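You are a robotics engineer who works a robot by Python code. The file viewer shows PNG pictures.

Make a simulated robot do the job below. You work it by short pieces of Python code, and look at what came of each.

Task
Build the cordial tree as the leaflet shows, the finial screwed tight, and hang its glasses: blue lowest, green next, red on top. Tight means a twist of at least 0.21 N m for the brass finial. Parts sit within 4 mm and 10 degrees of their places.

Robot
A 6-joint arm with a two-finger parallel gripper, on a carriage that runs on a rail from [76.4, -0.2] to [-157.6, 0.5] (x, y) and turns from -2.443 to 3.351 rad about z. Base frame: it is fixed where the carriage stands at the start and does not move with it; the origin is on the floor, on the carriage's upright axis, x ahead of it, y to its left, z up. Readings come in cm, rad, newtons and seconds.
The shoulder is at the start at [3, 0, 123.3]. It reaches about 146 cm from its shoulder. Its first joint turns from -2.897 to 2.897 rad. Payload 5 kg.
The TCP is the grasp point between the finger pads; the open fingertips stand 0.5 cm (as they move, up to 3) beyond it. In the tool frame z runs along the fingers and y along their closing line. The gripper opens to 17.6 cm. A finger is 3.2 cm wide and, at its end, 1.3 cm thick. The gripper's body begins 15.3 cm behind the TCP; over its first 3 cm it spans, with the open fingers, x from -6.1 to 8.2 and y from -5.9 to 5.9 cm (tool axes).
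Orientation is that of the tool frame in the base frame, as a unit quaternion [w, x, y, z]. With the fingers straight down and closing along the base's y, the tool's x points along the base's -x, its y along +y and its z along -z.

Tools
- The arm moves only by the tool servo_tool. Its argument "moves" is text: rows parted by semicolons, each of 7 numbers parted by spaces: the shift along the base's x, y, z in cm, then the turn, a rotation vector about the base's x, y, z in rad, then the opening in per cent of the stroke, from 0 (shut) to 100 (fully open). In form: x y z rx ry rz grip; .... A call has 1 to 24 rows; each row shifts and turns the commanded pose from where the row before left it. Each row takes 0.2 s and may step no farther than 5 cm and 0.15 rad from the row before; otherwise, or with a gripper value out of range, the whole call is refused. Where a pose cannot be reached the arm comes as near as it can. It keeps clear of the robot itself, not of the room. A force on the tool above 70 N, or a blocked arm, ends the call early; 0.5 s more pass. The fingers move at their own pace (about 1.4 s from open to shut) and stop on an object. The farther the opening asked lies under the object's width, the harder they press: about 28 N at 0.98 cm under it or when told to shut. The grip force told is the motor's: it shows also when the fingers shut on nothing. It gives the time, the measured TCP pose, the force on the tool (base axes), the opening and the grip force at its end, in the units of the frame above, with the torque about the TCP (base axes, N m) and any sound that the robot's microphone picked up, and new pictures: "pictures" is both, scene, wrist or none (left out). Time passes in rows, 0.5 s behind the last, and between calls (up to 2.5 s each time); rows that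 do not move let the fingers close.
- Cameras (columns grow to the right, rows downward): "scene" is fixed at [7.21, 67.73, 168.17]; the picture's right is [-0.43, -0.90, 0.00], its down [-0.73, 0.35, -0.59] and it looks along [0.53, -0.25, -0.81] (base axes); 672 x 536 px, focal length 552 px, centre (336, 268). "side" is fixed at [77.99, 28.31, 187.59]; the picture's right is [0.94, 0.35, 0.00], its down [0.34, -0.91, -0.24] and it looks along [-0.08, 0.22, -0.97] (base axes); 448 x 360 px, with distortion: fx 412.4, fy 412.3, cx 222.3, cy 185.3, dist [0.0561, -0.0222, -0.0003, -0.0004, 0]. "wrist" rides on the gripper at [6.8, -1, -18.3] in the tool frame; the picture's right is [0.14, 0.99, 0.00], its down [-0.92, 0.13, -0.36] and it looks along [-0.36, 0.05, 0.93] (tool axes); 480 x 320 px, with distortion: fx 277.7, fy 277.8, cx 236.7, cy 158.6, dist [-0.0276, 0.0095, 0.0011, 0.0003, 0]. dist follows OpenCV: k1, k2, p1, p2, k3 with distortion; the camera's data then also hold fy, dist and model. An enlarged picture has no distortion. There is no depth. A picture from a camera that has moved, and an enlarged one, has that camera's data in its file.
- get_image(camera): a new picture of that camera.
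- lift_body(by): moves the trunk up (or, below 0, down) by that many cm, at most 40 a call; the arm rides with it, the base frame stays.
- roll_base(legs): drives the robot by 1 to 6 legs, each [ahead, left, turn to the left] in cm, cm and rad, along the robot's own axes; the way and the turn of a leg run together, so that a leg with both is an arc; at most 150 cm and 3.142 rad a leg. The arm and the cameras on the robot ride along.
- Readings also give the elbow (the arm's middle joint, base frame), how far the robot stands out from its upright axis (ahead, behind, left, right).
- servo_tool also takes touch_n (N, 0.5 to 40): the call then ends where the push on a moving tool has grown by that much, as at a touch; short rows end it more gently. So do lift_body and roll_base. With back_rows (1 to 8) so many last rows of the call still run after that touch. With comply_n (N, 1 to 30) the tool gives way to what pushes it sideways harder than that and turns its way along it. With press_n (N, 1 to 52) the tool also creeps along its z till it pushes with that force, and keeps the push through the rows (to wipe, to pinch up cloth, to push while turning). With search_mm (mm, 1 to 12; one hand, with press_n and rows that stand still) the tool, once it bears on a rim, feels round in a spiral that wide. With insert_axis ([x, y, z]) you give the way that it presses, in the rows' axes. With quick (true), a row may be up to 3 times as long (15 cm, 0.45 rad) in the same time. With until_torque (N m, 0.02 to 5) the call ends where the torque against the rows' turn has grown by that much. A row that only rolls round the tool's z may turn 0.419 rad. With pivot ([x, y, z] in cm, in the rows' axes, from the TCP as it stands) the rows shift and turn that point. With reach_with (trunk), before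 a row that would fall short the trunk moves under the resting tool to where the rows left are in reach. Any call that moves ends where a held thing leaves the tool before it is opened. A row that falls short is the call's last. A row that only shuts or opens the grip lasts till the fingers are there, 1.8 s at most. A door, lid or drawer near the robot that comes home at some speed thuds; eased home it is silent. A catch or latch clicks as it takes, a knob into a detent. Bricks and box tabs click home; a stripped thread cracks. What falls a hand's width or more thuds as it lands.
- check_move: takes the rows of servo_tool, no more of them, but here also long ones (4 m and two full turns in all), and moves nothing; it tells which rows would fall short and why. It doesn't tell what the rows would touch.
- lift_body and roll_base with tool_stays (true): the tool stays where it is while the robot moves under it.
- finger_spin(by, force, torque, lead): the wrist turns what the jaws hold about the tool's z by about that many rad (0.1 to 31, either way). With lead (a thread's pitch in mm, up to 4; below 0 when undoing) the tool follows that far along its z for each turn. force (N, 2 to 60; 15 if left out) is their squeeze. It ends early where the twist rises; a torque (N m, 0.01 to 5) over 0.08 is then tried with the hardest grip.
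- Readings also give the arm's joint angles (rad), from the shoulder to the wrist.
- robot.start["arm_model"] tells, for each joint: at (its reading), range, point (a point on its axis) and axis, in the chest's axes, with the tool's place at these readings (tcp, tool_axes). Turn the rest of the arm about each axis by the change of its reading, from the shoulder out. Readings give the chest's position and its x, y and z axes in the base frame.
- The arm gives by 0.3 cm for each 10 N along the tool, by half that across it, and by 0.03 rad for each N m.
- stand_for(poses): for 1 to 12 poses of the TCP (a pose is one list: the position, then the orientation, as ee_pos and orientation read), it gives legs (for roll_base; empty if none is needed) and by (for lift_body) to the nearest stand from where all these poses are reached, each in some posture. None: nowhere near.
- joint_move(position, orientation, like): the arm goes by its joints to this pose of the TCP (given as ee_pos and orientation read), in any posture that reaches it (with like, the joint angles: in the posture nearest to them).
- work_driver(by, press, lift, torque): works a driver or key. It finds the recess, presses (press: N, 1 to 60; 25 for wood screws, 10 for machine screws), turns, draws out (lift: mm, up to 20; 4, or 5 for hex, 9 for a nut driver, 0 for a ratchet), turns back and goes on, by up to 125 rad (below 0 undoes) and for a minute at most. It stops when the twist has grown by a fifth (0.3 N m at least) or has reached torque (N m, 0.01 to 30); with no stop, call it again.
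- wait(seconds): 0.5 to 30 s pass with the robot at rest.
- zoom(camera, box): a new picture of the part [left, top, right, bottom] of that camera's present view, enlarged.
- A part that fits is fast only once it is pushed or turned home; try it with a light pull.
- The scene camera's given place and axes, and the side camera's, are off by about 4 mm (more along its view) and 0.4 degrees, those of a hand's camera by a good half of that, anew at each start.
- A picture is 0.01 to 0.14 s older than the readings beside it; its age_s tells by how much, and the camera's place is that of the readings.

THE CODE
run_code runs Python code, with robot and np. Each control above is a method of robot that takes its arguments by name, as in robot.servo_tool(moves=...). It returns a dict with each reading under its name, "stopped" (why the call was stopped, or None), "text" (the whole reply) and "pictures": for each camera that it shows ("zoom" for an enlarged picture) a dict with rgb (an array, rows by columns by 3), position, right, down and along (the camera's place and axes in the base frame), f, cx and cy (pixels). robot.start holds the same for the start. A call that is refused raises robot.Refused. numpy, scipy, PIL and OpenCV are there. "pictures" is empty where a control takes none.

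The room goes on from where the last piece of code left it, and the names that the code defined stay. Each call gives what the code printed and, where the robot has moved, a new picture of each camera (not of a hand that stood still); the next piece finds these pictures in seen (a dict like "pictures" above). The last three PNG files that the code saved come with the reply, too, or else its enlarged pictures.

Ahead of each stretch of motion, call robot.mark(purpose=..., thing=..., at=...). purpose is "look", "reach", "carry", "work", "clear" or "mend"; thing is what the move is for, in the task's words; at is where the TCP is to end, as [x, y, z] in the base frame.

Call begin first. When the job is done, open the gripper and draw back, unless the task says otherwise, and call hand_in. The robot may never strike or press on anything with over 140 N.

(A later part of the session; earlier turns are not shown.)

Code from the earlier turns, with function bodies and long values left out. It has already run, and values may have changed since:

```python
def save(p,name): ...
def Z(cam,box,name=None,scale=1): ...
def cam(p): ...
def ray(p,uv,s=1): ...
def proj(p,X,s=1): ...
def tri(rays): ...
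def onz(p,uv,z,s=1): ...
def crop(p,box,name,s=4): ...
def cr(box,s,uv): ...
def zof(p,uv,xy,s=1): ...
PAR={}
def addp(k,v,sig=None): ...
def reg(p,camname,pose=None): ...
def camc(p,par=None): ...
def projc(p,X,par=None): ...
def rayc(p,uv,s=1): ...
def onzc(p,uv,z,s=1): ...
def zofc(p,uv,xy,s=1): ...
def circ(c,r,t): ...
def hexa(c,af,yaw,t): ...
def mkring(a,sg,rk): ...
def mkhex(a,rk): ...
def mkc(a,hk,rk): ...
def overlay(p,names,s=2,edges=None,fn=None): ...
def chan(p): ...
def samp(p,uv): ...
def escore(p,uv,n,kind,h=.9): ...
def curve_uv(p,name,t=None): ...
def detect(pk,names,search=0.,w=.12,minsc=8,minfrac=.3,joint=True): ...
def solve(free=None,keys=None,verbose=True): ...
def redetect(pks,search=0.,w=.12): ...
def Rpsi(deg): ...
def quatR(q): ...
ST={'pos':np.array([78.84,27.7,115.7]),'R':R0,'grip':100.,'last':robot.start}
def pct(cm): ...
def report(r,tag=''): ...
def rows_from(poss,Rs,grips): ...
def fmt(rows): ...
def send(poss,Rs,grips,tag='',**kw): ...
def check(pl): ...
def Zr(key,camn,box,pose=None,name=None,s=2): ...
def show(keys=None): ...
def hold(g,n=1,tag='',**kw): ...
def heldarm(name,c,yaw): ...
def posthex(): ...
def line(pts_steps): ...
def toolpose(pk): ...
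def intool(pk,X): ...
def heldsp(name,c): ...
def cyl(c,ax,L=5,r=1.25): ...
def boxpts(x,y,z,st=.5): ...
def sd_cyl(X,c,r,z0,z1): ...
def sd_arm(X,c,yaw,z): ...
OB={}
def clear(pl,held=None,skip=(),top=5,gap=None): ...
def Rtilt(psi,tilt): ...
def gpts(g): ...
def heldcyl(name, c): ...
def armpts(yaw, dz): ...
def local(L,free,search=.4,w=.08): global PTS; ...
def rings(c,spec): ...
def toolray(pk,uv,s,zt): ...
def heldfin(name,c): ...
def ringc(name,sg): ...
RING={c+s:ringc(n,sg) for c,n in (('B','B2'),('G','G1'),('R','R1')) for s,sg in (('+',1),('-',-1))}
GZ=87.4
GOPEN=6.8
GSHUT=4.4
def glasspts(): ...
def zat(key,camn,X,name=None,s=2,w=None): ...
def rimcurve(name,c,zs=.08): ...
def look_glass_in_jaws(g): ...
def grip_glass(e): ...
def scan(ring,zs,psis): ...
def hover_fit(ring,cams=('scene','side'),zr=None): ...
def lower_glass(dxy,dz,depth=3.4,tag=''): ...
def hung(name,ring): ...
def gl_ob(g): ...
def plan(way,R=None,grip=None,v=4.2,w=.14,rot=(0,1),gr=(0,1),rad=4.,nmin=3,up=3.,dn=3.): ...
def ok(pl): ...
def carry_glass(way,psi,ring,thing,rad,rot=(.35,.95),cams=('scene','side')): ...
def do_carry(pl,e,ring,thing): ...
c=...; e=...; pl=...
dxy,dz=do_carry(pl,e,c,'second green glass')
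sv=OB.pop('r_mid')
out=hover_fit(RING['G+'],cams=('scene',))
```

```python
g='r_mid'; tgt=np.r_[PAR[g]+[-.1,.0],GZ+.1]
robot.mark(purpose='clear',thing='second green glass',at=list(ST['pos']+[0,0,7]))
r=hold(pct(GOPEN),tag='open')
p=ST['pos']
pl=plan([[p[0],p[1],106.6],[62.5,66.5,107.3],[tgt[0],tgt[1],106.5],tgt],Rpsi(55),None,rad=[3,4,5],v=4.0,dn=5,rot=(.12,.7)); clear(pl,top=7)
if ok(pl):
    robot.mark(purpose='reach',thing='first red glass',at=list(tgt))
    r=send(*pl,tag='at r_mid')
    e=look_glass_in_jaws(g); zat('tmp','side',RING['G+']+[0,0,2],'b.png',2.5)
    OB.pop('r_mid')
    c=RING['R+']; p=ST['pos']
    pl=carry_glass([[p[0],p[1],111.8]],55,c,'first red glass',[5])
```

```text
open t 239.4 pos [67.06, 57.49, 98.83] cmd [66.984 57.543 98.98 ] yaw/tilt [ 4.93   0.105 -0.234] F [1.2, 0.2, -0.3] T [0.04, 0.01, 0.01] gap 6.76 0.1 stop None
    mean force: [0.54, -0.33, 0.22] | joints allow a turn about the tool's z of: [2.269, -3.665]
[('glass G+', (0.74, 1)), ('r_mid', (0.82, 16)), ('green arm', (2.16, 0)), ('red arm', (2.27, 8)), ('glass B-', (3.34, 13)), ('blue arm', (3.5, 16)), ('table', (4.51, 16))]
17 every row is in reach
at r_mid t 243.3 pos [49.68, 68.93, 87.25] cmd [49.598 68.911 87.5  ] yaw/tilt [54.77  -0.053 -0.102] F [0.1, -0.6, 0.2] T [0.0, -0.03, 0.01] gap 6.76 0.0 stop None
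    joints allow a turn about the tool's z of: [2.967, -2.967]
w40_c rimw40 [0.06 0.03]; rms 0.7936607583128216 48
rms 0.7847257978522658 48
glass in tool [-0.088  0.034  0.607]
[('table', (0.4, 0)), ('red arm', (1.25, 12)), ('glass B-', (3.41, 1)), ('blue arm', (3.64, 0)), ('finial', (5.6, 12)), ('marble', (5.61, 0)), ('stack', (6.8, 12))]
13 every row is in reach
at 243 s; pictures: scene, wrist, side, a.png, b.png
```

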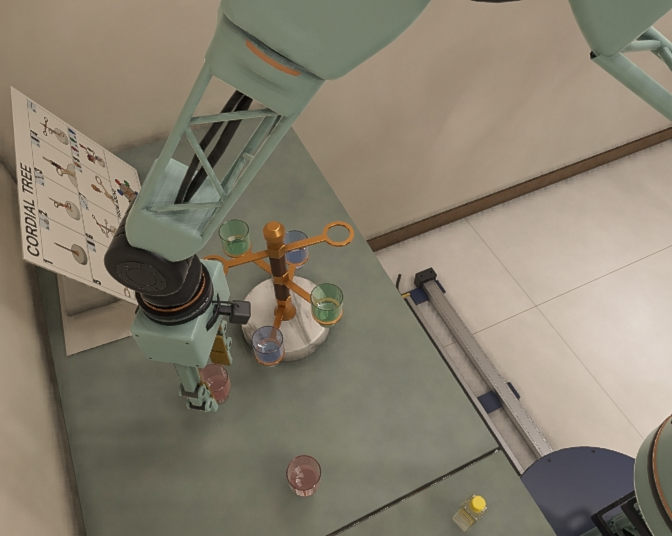

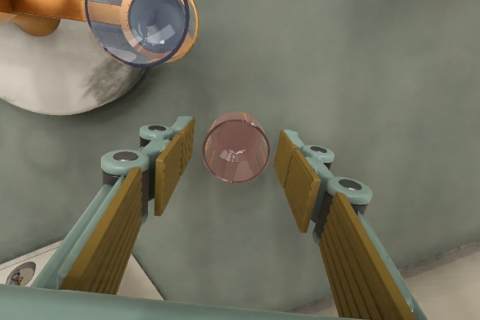

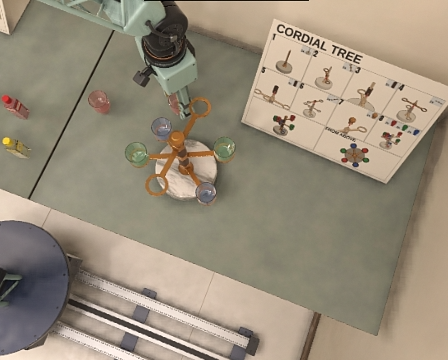

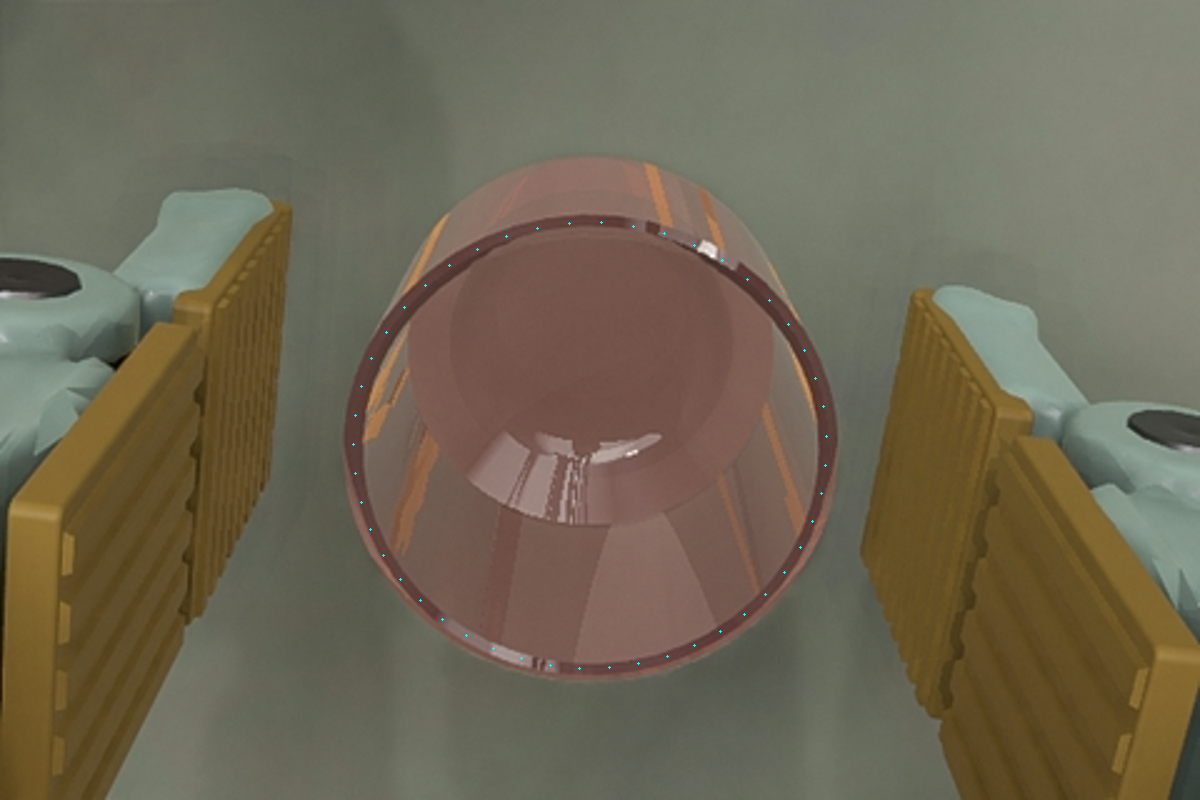

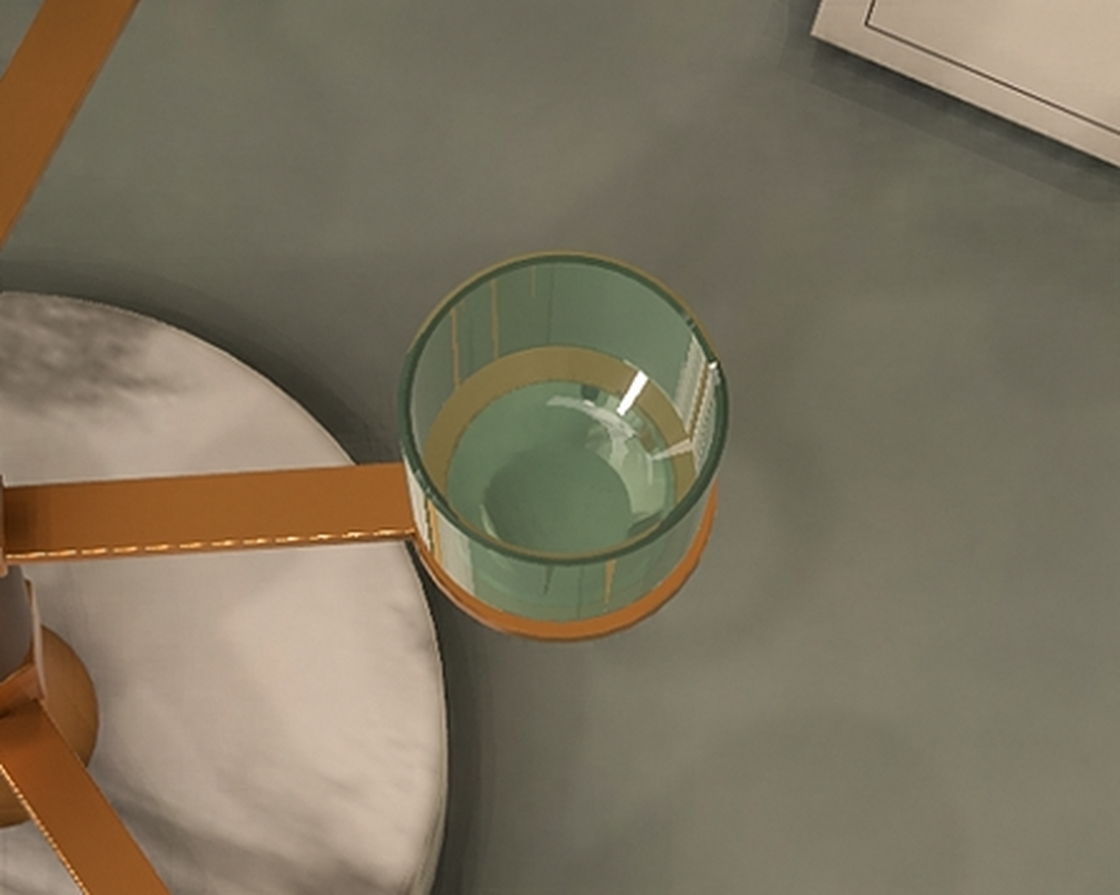

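```python
dxy,dz=do_carry(pl,e,c,'first red glass')
```

```text
grip glass t 244.0 pos [49.67, 68.94, 87.26] cmd [49.598 68.911 87.5  ] yaw/tilt [54.77  -0.053 -0.102] F [-0.3, -0.2, 0.1] T [0.02, 0.01, 0.03] gap 4.77 10.1 stop None
    mean force: [-0.19, 0.33, -0.05] | joints allow a turn about the tool's z of: [2.967, -2.967]
first red glass over ring t 247.0 pos [59.18, 63.24, 109.89] cmd [ 58.971  63.227 109.871] yaw/tilt [54.77  -0.053 -0.102] F [-0.9, -0.2, -1.6] T [0.02, -0.01, -0.03] gap 4.77 9.5 stop None
    joints allow a turn about the tool's z of: [2.967, -2.793]
w41_c rimw41 [-0.03  0.08]; w41scene rimw41 [0.003 0.028]; w41side rimw41 [0.028 0.065]; rms 0.7474073499283346 104
rms 0.706471967091475 99
rim [ 59.196  63.231 109.298] [0.014 0.013 0.022] ring [ 59.051  63.197 101.421] in tool [-0.098 -0.033  0.61 ] [-0.011 -0.052 -0.016]
(array([-0.145, -0.034]), np.float64(1.1677063898770825))
at 247 s; pictures: scene, wrist, side, a.png, b.png, c.png
```

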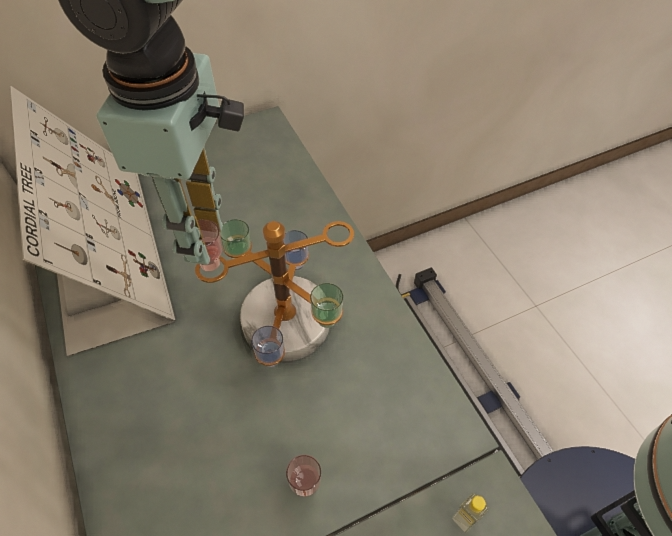

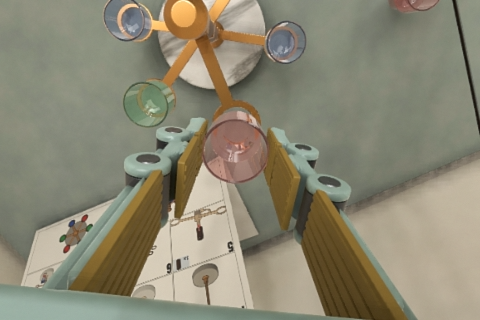

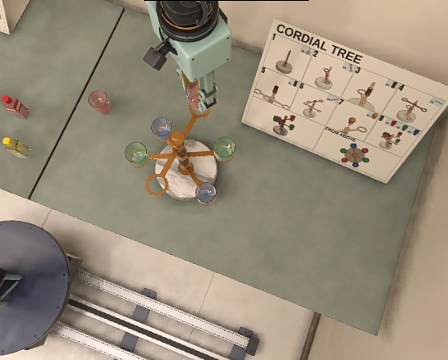

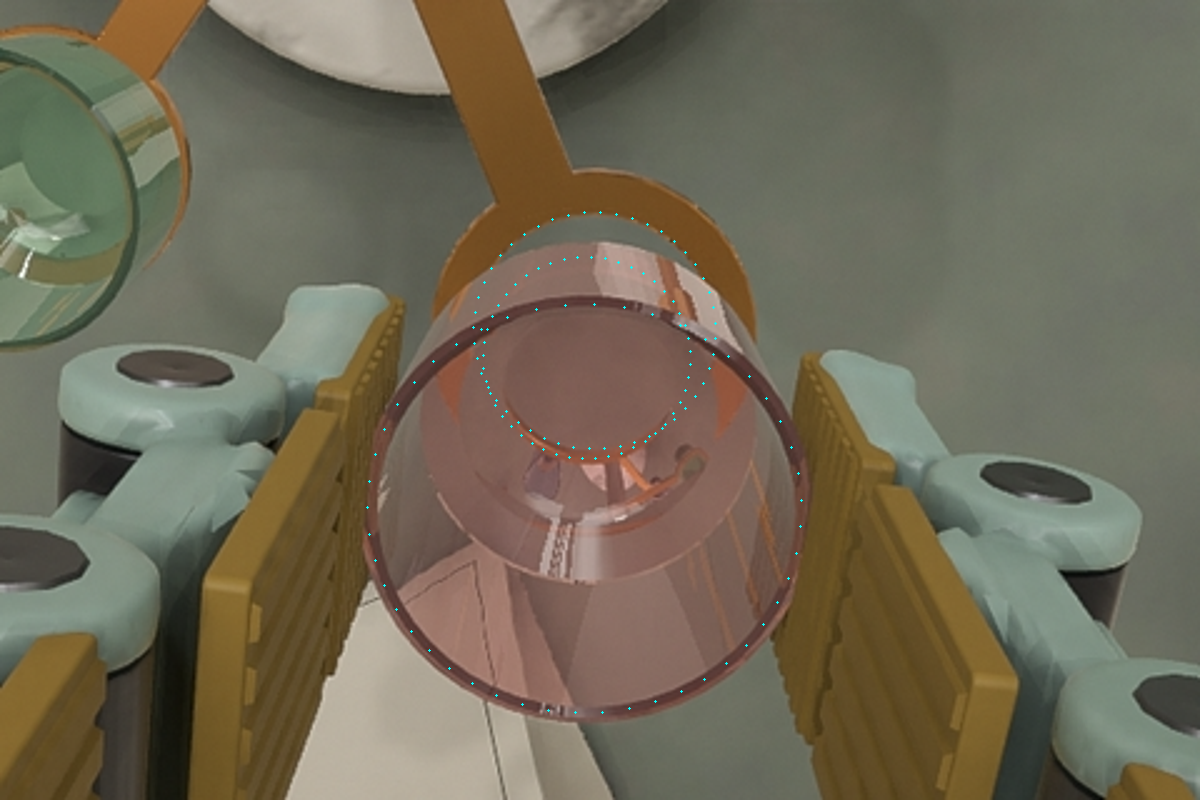

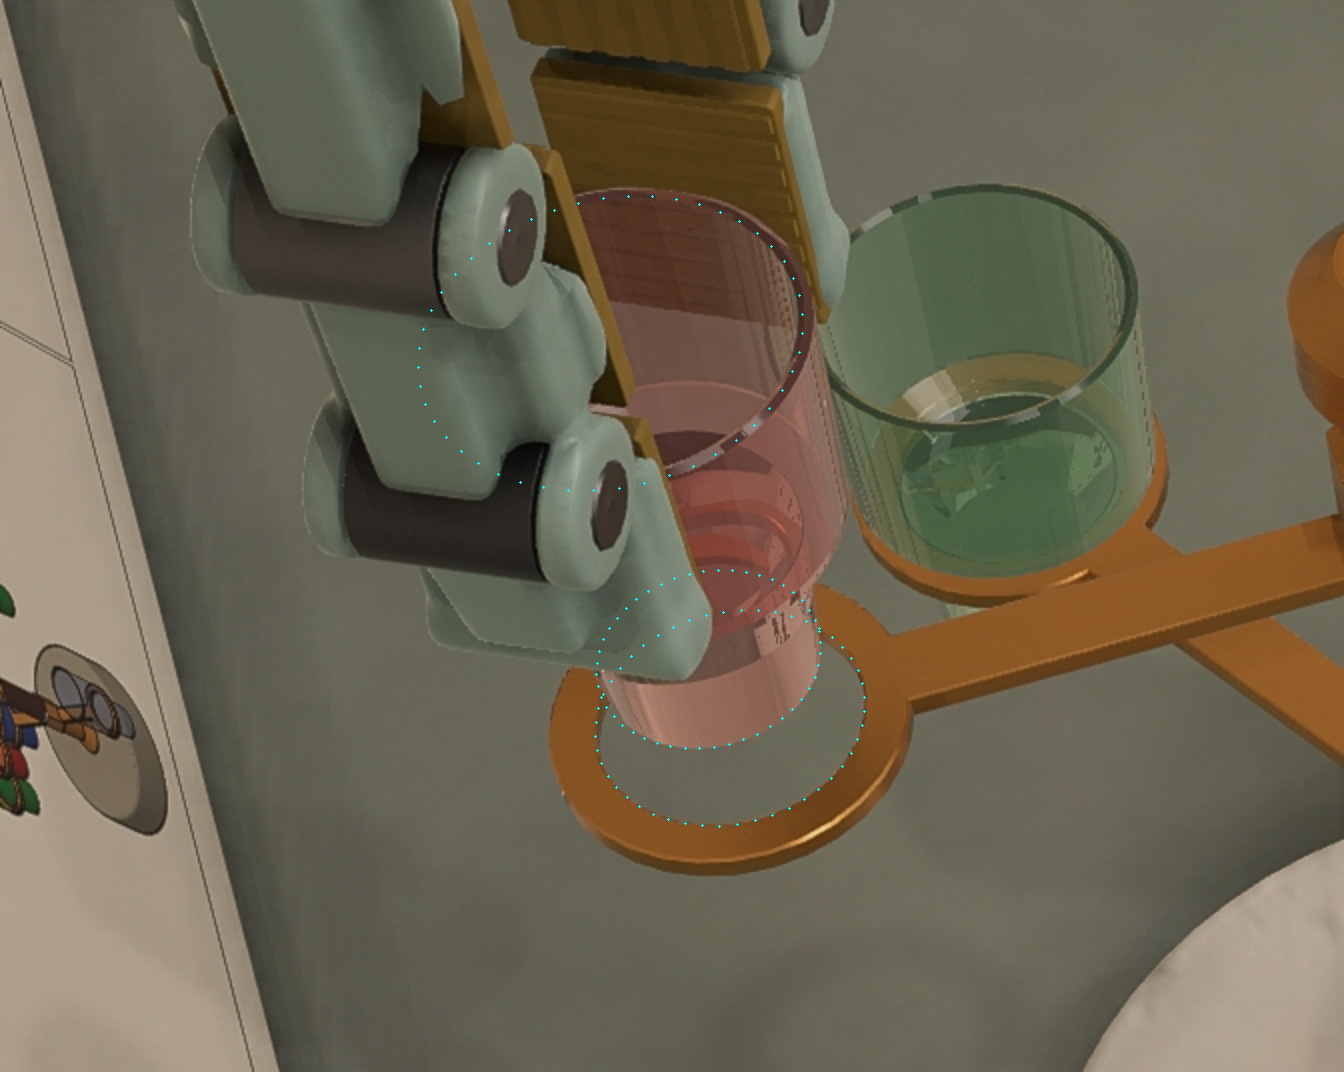

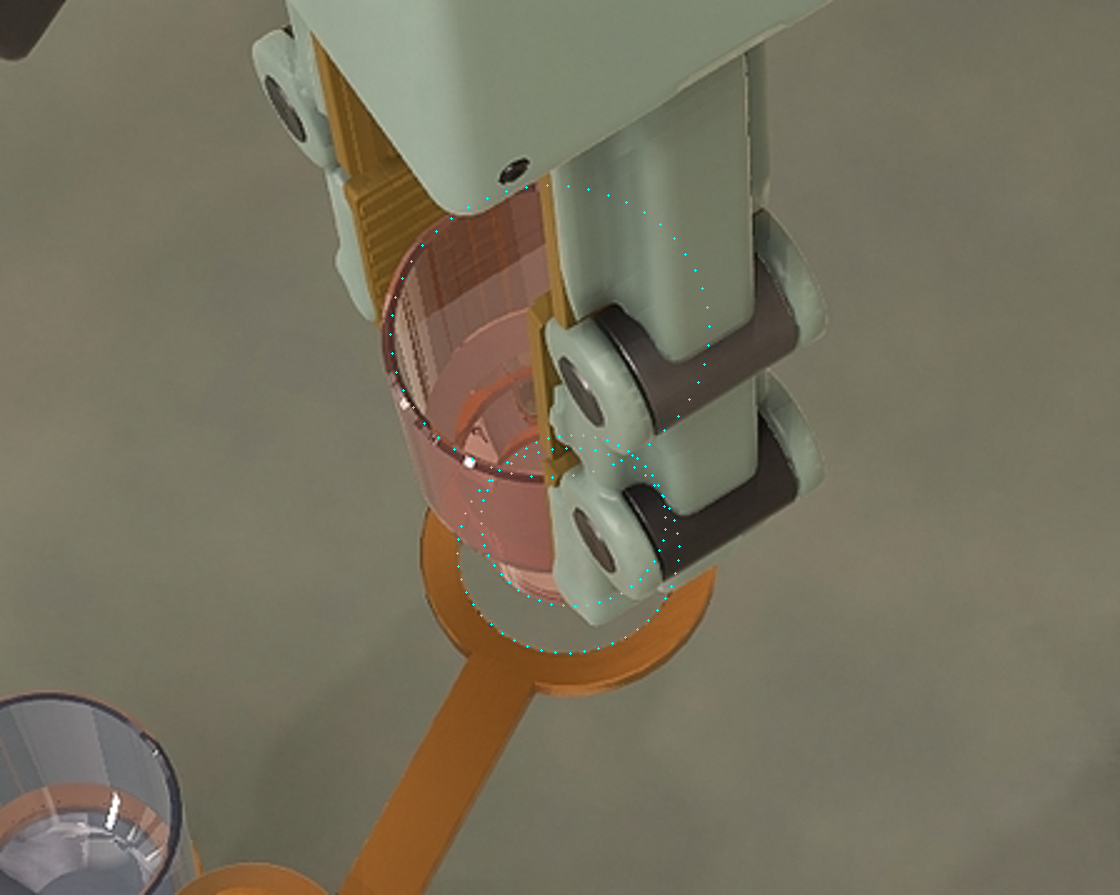

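```python
r=lower_glass(dxy,dz,tag='r_mid in ring')
hung('glass R+',RING['R+'])
g='r_2'; tgt=np.r_[PAR[g]+[-.1,.0],GZ+.1]
p=ST['pos']; sv=dict(ST); ST['grip']=pct(GOPEN)
plA=plan([[p[0],p[1],112.5],[50,63,111.5],[tgt[0],tgt[1],97.5],tgt],None,None,rad=[3,4,5],v=4.0,dn=5); clear(plA,top=5); ok(plA)
rowsA=rows_from(*plA)
ST.update(pos=tgt,grip=pct(GSHUT)); o=OB.pop('r_2'); c=RING['R-']
plB=plan([[tgt[0],tgt[1],93],[43,54,108.5],[52,46,111],[c[0]-.1,c[1]+.03,c[2]+8.45]],None,None,rad=[4,5,4],v=3.8,dn=4); clear(plB,glasspts(),gap=5,top=6)
rowsB=rows_from(*plB); OB['r_2']=o
ST.update(sv)
print(len(rowsB),robot.check_move(moves=fmt([list(np.sum(rowsA,0)[:6])+[38]]+rowsB))['text'])
```

```text
r_mid in ring t 250.3 pos [59.04, 63.33, 105.91] cmd [ 59.04  63.33 105.91] yaw/tilt [54.77  -0.105 -0.203] F [1.1, -0.3, -0.7] T [0.0, -0.03, 0.03] gap 4.77 9.6 stop stopped in row 14: the force on the tool changed by as much as was asked; the commanded pose now lies on the row's line, as far along as the tool got
    joints allow a turn about the tool's z of: [2.967, -2.793] | stopped in row 14: the force on the tool changed by as much as was asked; the commanded pose now lies on the row's line, as far along as the tool got
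foot below ring top 2.8122936101229215
[('glass R+', (0.72, 1)), ('r_2', (0.85, 15)), ('red arm', (2.18, 0)), ('table', (4.51, 15)), ('finial', (4.72, 3))]
16 every row is in reach
[('table', (0.41, 0)), ('red arm', (1.23, 15)), ('glass G-', (3.29, 9)), ('finial', (5.16, 12)), ('stack', (6.31, 12)), ('post', (6.34, 12))]
16 would fall short: row 10, 11, 12, 13, 14 (row 10: the arm would meet the robot's body; short by 3.5 cm and 0.0 rad; another posture of the arm reaches the last pose; with reach_with the robot looks for a place from which the rows are in reach)
at 250 s; pictures: scene, wrist, side
```

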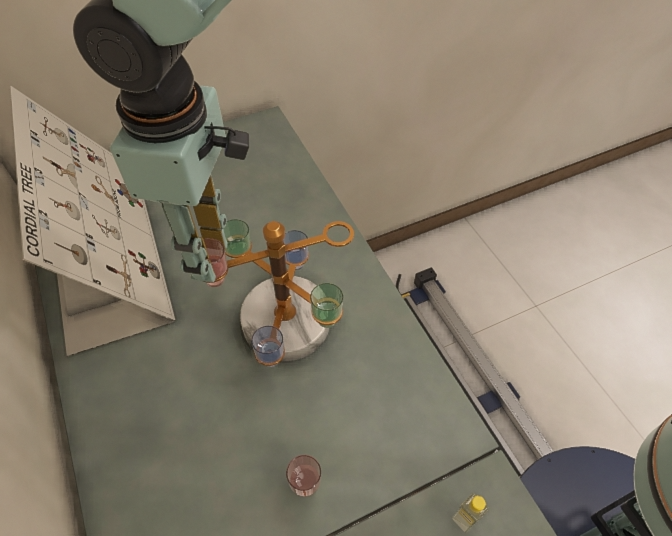

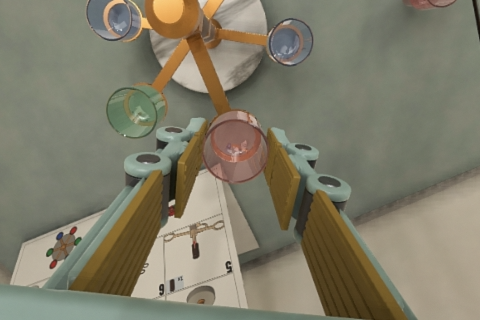

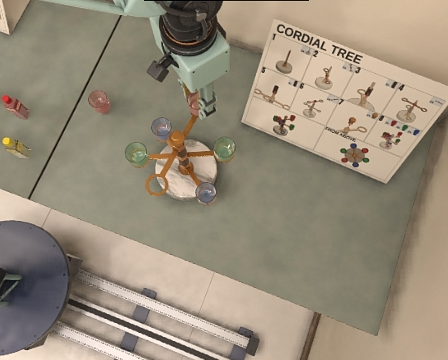

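```python
def reach(q):
    d=np.array(q)-ST['pos']; t=robot.check_move(moves=fmt([[d[0],d[1],d[2],0,0,0,38]]))['text']; return 'every row' in t,t
for xy in [(43,54),(46,56),(48.5,50),(50,54),(52,46),(52,50),(55,44.5),(57.06,43.28)]:
    print(xy,round(float(np.hypot(xy[0]-3,xy[1])),1),[z for z in (104,106,108,109,110,111,112,114) if reach([*xy,z])[0]])
print(reach([48.5,50,111])[1])
print(np.array(plB[0])[7:])
```

```text
(43, 54) 67.2 [104, 106]
(46, 56) 70.6 [104, 106, 108, 109, 110]
(48.5, 50) 67.6 [104, 106, 108, 109]
(50, 54) 71.6 [104, 106, 108, 109, 110, 111, 112]
(52, 46) 67.2 [104, 106, 108, 109, 110, 111]
(52, 50) 70.0 [104, 106, 108, 109, 110, 111, 112]
(55, 44.5) 68.4 [104, 106, 108, 109, 110, 111, 112, 114]
(57.06, 43.28) 69.3 [104, 106, 108, 109, 110, 111, 112, 114]
would fall short: row 1 (row 1: the arm would meet the robot's body; short by 1.9 cm and 0.0 rad; the last pose is in reach with the trunk moved by 5.0 cm; with reach_with the robot looks for a place from which the rows are in reach)
[[ 40.844  55.249 105.868]
 [ 43.221  53.585 107.897]
 [ 45.772  51.522 109.226]
 [ 48.368  49.228 109.991]
 [ 51.047  46.976 110.546]
 [ 53.581  45.221 110.526]
 [ 55.46   44.123 110.212]
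 [ 56.591  43.509 109.954]
 [ 56.958  43.31  109.871]]
at 250 s; pictures: scene, wrist, side
```

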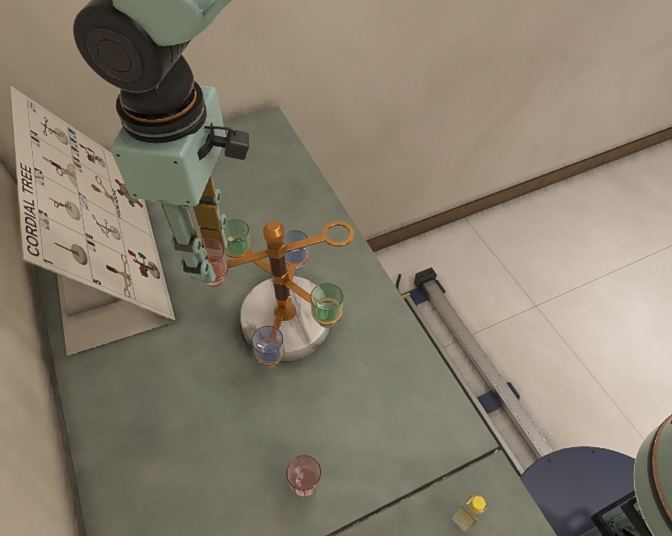

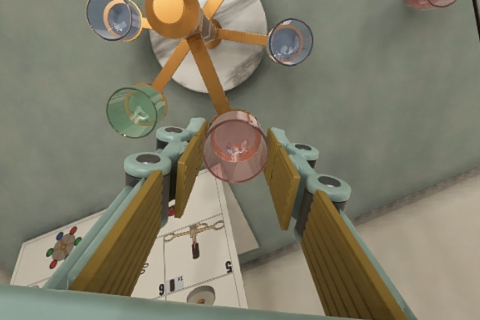

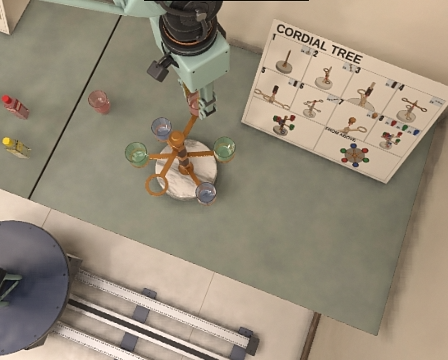

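```python
robot.mark(purpose='clear',thing='first red glass',at=list(ST['pos']+[0,0,6]))
r=hold(pct(GOPEN),tag='open')
p=ST['pos']
pl=plan([[p[0],p[1],112.8],[50,63,111.5],[tgt[0],tgt[1],97.5],tgt],None,None,rad=[3,4,5],v=4.0,dn=5); clear(pl,top=5)
if ok(pl):
    robot.mark(purpose='reach',thing='second red glass',at=list(tgt))
    r=send(*pl,tag='at r_2'); print(r['joint angles'],r['trunk travel left (down, up)'],r['elbow'])
    e=look_glass_in_jaws(g); zat('tmp','side',RING['R+']+[0,0,2],'b.png',2.5)
```

```text
open t 251.1 pos [59.03, 63.33, 105.9] cmd [ 58.826  63.193 105.91 ] yaw/tilt [54.77  -0.105 -0.203] F [0.6, -0.3, 0.0] T [-0.02, -0.05, 0.01] gap 6.78 0.0 stop None
    mean force: [0.02, 0.25, 0.41] | joints allow a turn about the tool's z of: [2.967, -2.793]
[('glass R+', (0.72, 1)), ('r_2', (0.85, 16)), ('red arm', (2.16, 0)), ('table', (4.51, 16)), ('finial', (4.8, 3))]
17 every row is in reach
at r_2 t 254.9 pos [30.05, 61.61, 87.47] cmd [29.978 61.671 87.5  ] yaw/tilt [54.77  -0.105 -0.203] F [0.1, 0.2, 0.1] T [-0.02, -0.04, -0.01] gap 6.78 0.1 stop None
    joints allow a turn about the tool's z of: [2.793, -3.142]
[-1.159, 0.812, 0.0, 2.053, -0.01, 0.281, 0.211] [-20.0, 15.0] [23.22, 46.1, 164.97]
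w42_c rimw42 [-0.   -0.15]; rms 0.7629783475605024 47
rms 0.7209538767220399 46
glass in tool [-0.075 -0.01   0.683]
at 255 s; pictures: scene, wrist, side, a.png, b.png
```

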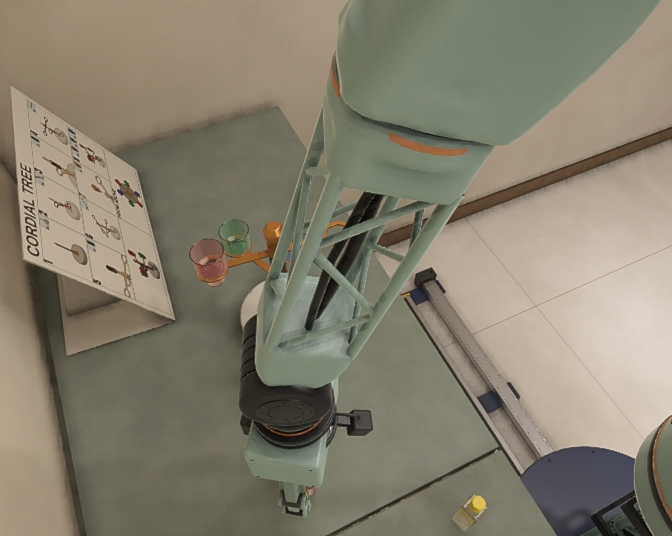

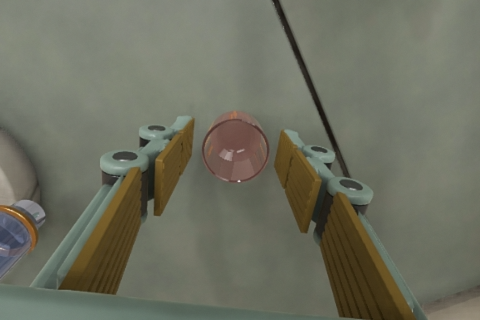

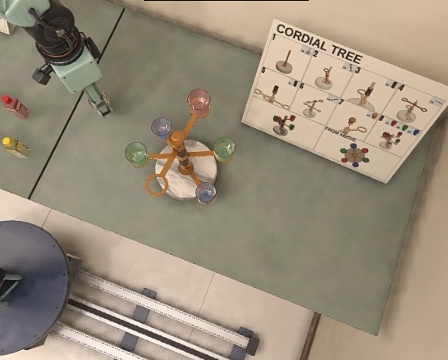

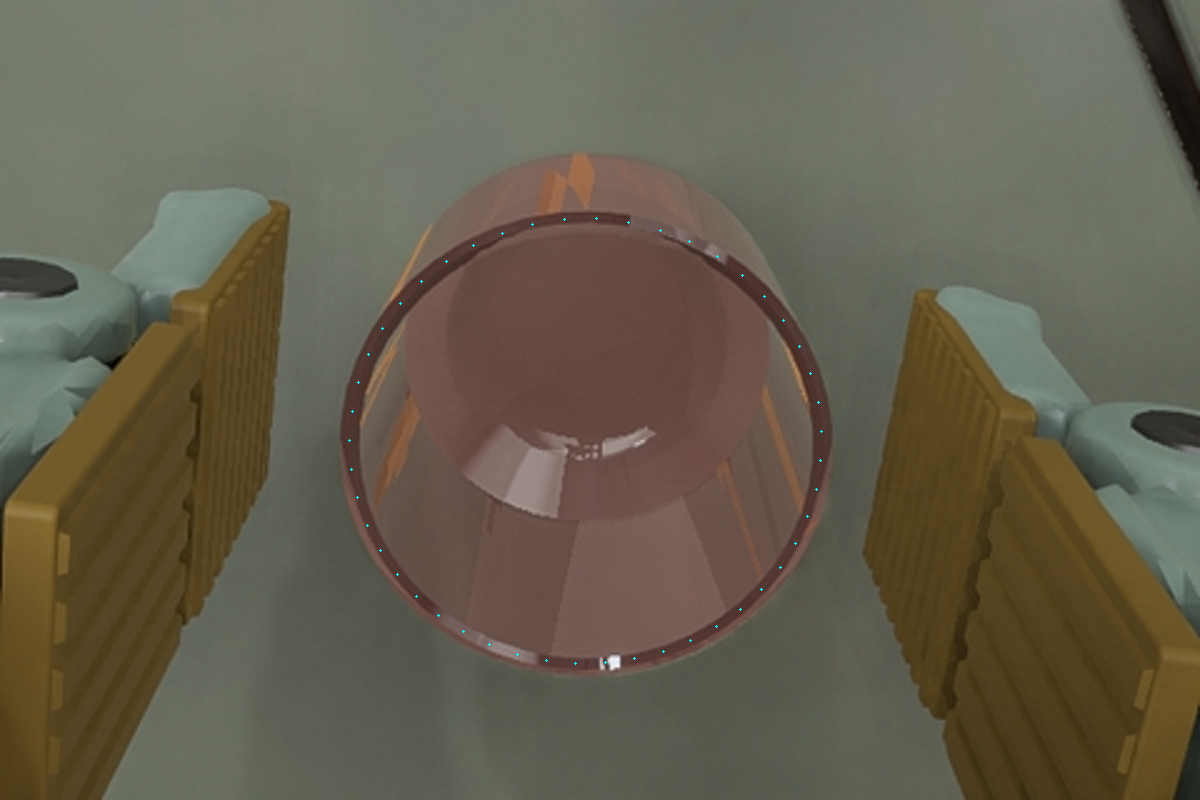

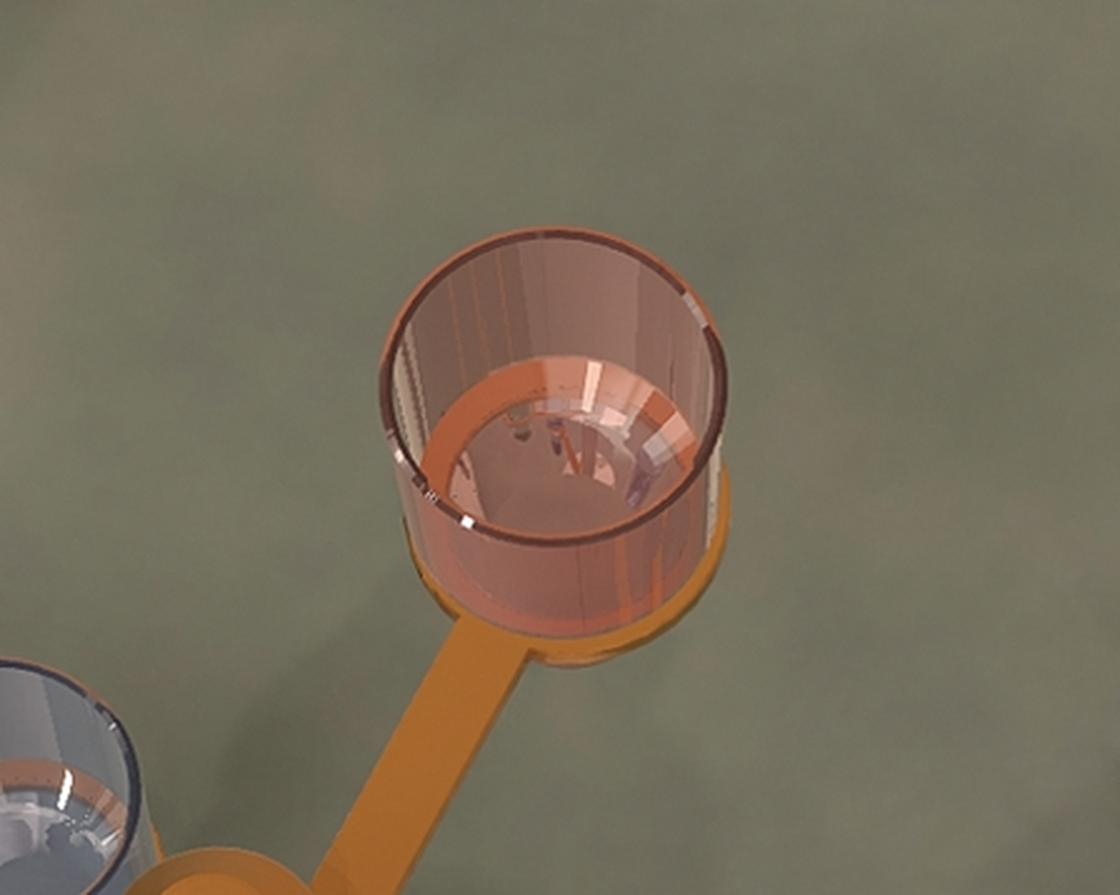

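```python
OB.pop('r_2'); c=RING['R-']
r=grip_glass(e)
if 4.6<r['finger_gap']<5.2:
    robot.mark(purpose='carry',thing='second red glass',at=[c[0],c[1],c[2]+4.55])
    z0=r['ee_pos'][2]; r=robot.lift_body(by=7); ST['pos']=ST['pos']+[0,0,7]; report(r,'trunk up')
    if not r['stopped'] and abs(r['ee_pos'][2]-z0-7)<.5:
        pl=plan([[43,54,108.8],[52,46,111],[c[0]-.12,c[1]+.0,c[2]+8.45]],None,None,rad=[5,4],v=3.8,dn=4); clear(pl,glasspts(),gap=5,top=6)
        if ok(pl):
            r=send(*pl,tag='r_2 over ring')
            if not r['stopped']: dxy,dz=hover_fit(c); print(dxy,dz)
```

```text
grip glass t 255.7 pos [30.05, 61.61, 87.47] cmd [29.978 61.671 87.5  ] yaw/tilt [54.77  -0.105 -0.203] F [-0.2, -0.2, -0.1] T [0.01, 0.01, 0.0] gap 4.83 10.5 stop None
    mean force: [0.13, 0.24, -0.01] | joints allow a turn about the tool's z of: [2.793, -3.142]
trunk up t 257.1 pos [30.17, 61.57, 94.41] cmd [29.978 61.671 94.5  ] yaw/tilt [54.77  -0.105 -0.203] F [0.3, 0.3, -0.2] T [0.01, 0.02, 0.0] gap 4.83 10.6 stop None
[('red arm', (1.23, 13)), ('glass G-', (3.61, 7)), ('finial', (5.18, 10)), ('stack', (6.34, 10)), ('post', (6.36, 10)), ('green arm', (7.24, 7))]
14 every row is in reach
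r_2 over ring t 260.3 pos [57.11, 43.34, 109.75] cmd [ 56.938  43.28  109.871] yaw/tilt [54.77  -0.053 -0.102] F [-0.1, 0.0, -1.2] T [0.01, 0.02, 0.03] gap 4.83 10.2 stop None
    joints allow a turn about the tool's z of: [3.316, -2.618]
w43_c rimw43 [-0.032 -0.032]; w43scene rimw43 [0.03  0.057]; w43side rimw43 [0.037 0.431]; rms 1.1710012106808878 102
rms 0.7433631163207852 87
rim [ 57.08   43.301 109.103] [0.027 0.015 0.035] ring [ 57.058  43.28  101.421] in tool [-0.04  -0.073  0.603] [-0.023 -0.015 -0.   ]
[-0.022 -0.021] 0.9723586981504582
at 260 s; pictures: scene, wrist, side, a.png, b.png, c.png
```

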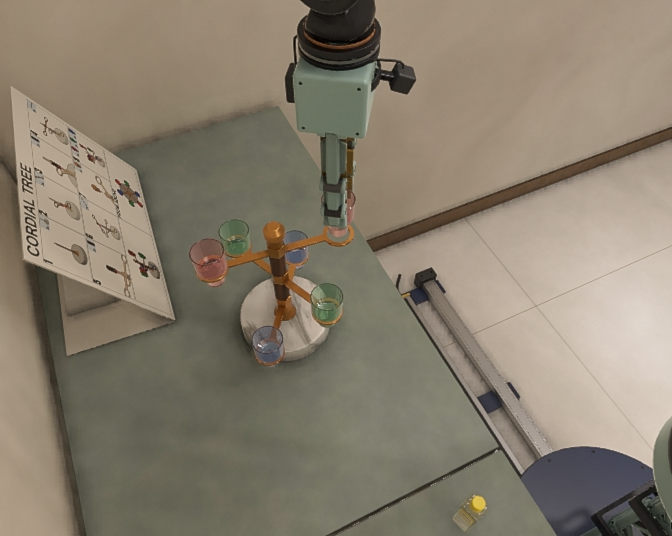

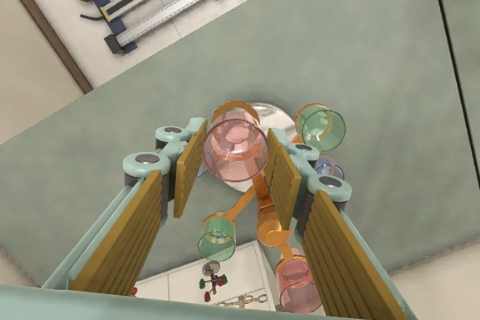

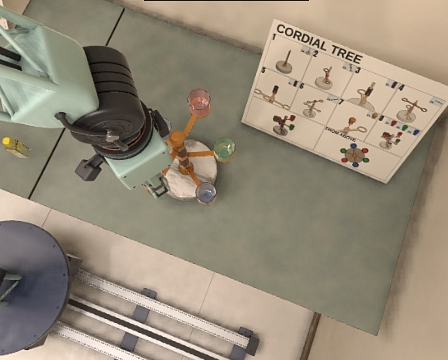

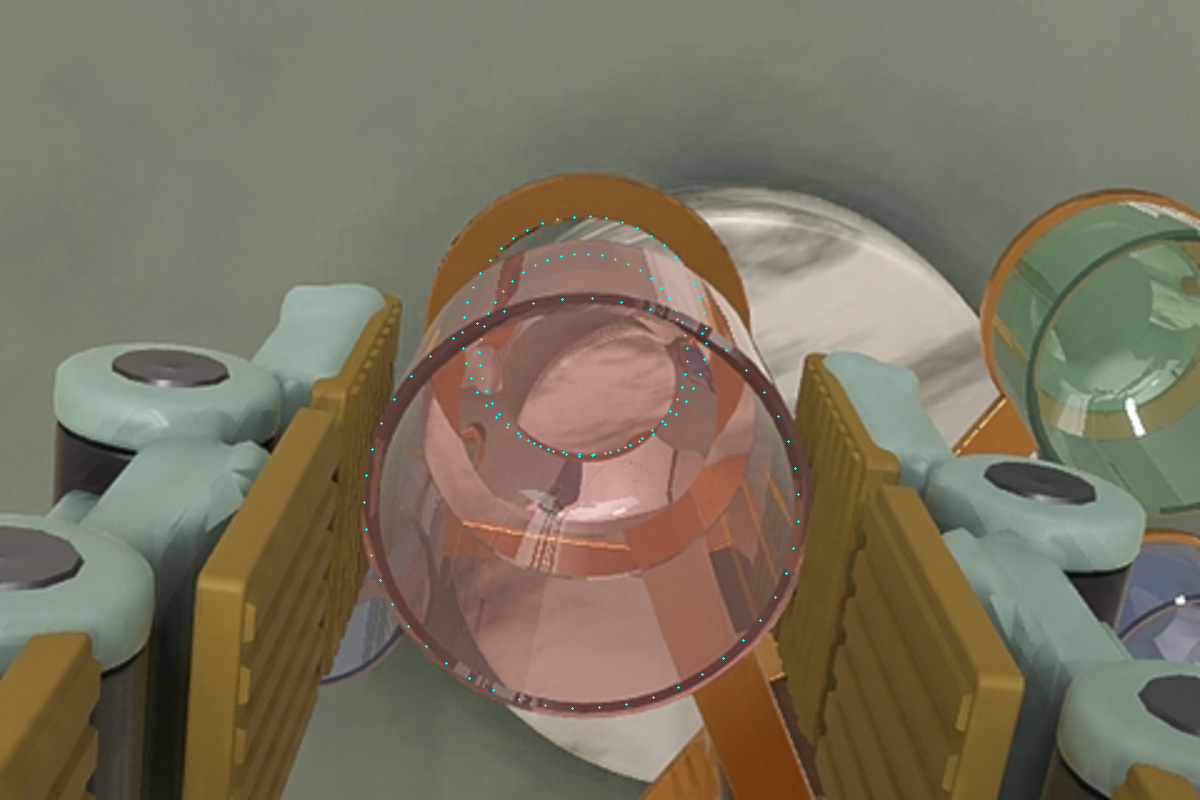

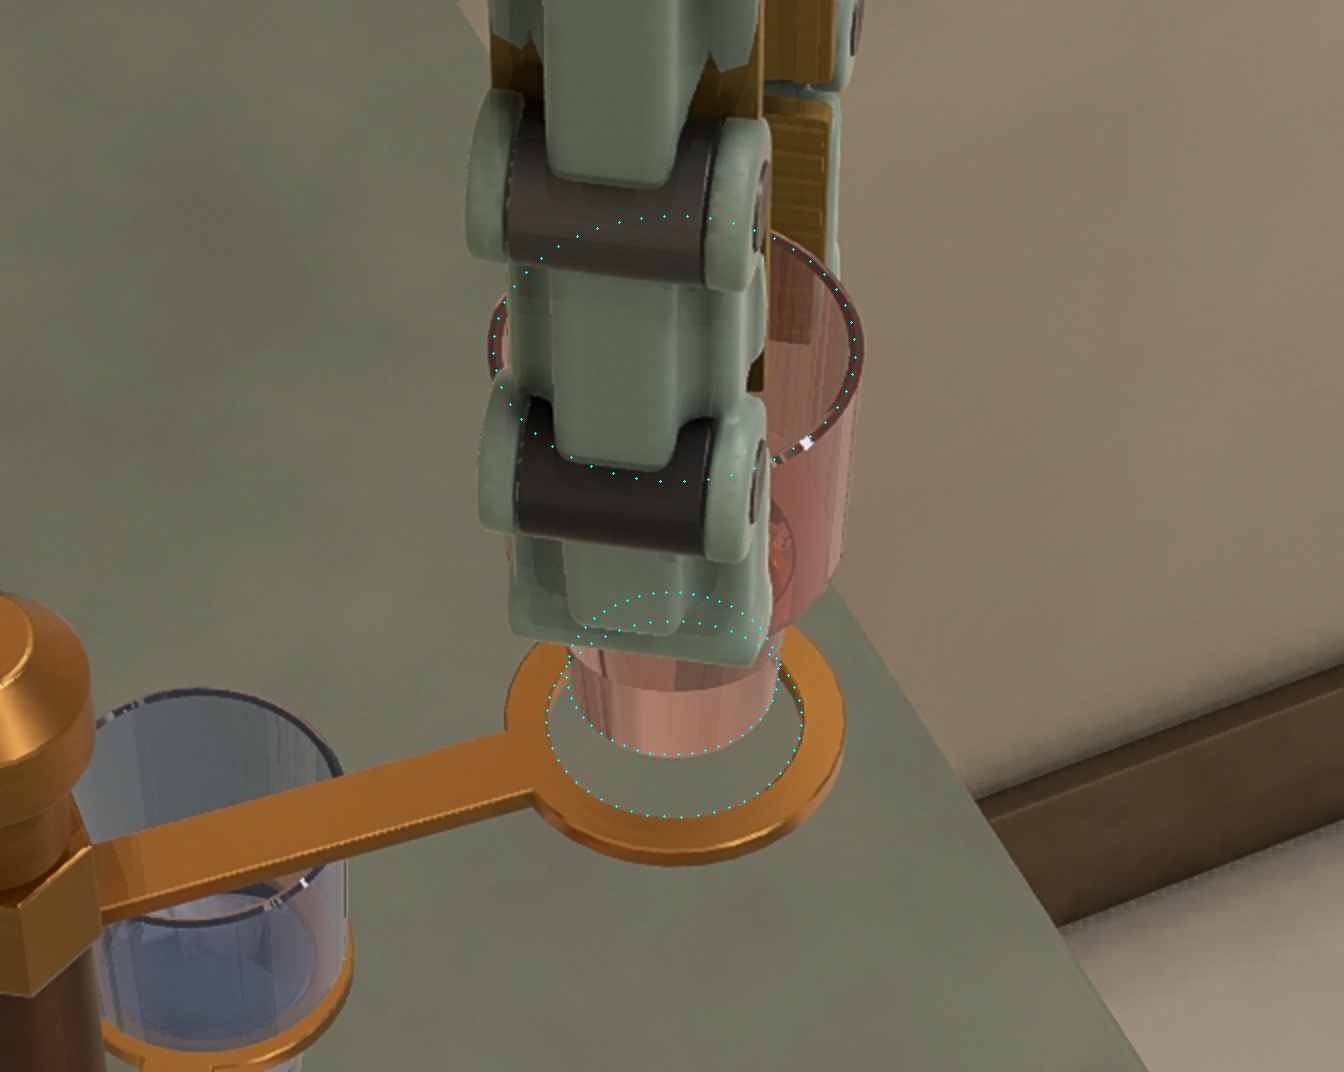

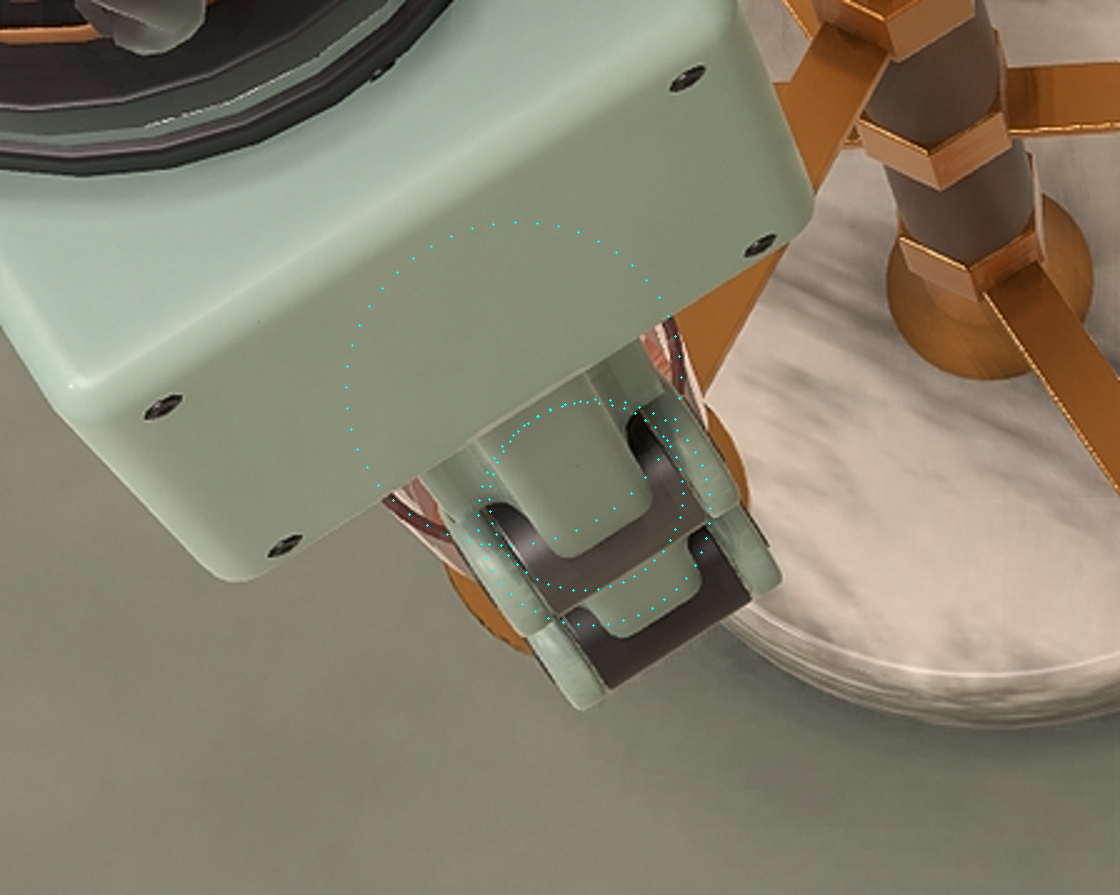

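```python
r=lower_glass(dxy,dz,tag='r_2 in ring')
depth=109.75-r['ee_pos'][2]-dz
if 2.5<depth<3.1:
    hung('glass R-',RING['R-'])
    robot.mark(purpose='clear',thing='cordial tree',at=[68,22,118])
    r=hold(pct(GOPEN),tag='open')
    p=ST['pos']
    pl=plan([[p[0],p[1],114],[68,22,118]],None,pct(10),rad=[4],v=4.0,gr=(.4,1)); clear(pl,top=4)
    if ok(pl): r=send(*pl,tag='clear')
```

```text
r_2 in ring t 263.9 pos [57.05, 43.22, 105.95] cmd [ 57.05  43.22 105.95] yaw/tilt [54.77  -0.105 -0.203] F [-0.2, 0.6, 1.3] T [0.0, 0.0, 0.01] gap 4.83 10.6 stop stopped in row 15: the force on the tool changed by as much as was asked; the commanded pose now lies on the row's line, as far along as the tool got
    joints allow a turn about the tool's z of: [3.316, -2.618] | stopped in row 15: the force on the tool changed by as much as was asked; the commanded pose now lies on the row's line, as far along as the tool got
foot below ring top 2.827641301849539
open t 264.6 pos [57.05, 43.22, 105.95] cmd [ 56.916  43.259 105.95 ] yaw/tilt [54.77  -0.105 -0.203] F [-0.9, -0.2, 0.0] T [-0.02, 0.0, -0.02] gap 6.77 0.1 stop None
    mean force: [-0.1, 0.08, -0.17] | joints allow a turn about the tool's z of: [3.316, -2.618]
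[('glass R-', (0.8, 1)), ('red arm', (2.21, 0)), ('finial', (5.13, 0)), ('glass G-', (5.65, 0))]
11 every row is in reach
clear t 267.8 pos [67.98, 21.98, 117.92] cmd [ 68.  22. 118.] yaw/tilt [55.128 -0.049  0.155] F [0.0, -0.6, -0.1] T [0.04, 0.0, 0.01] gap 9.96 0.0 stop None
    joints allow a turn about the tool's z of: [3.665, -2.269]
at 268 s; pictures: scene, wrist, side
```

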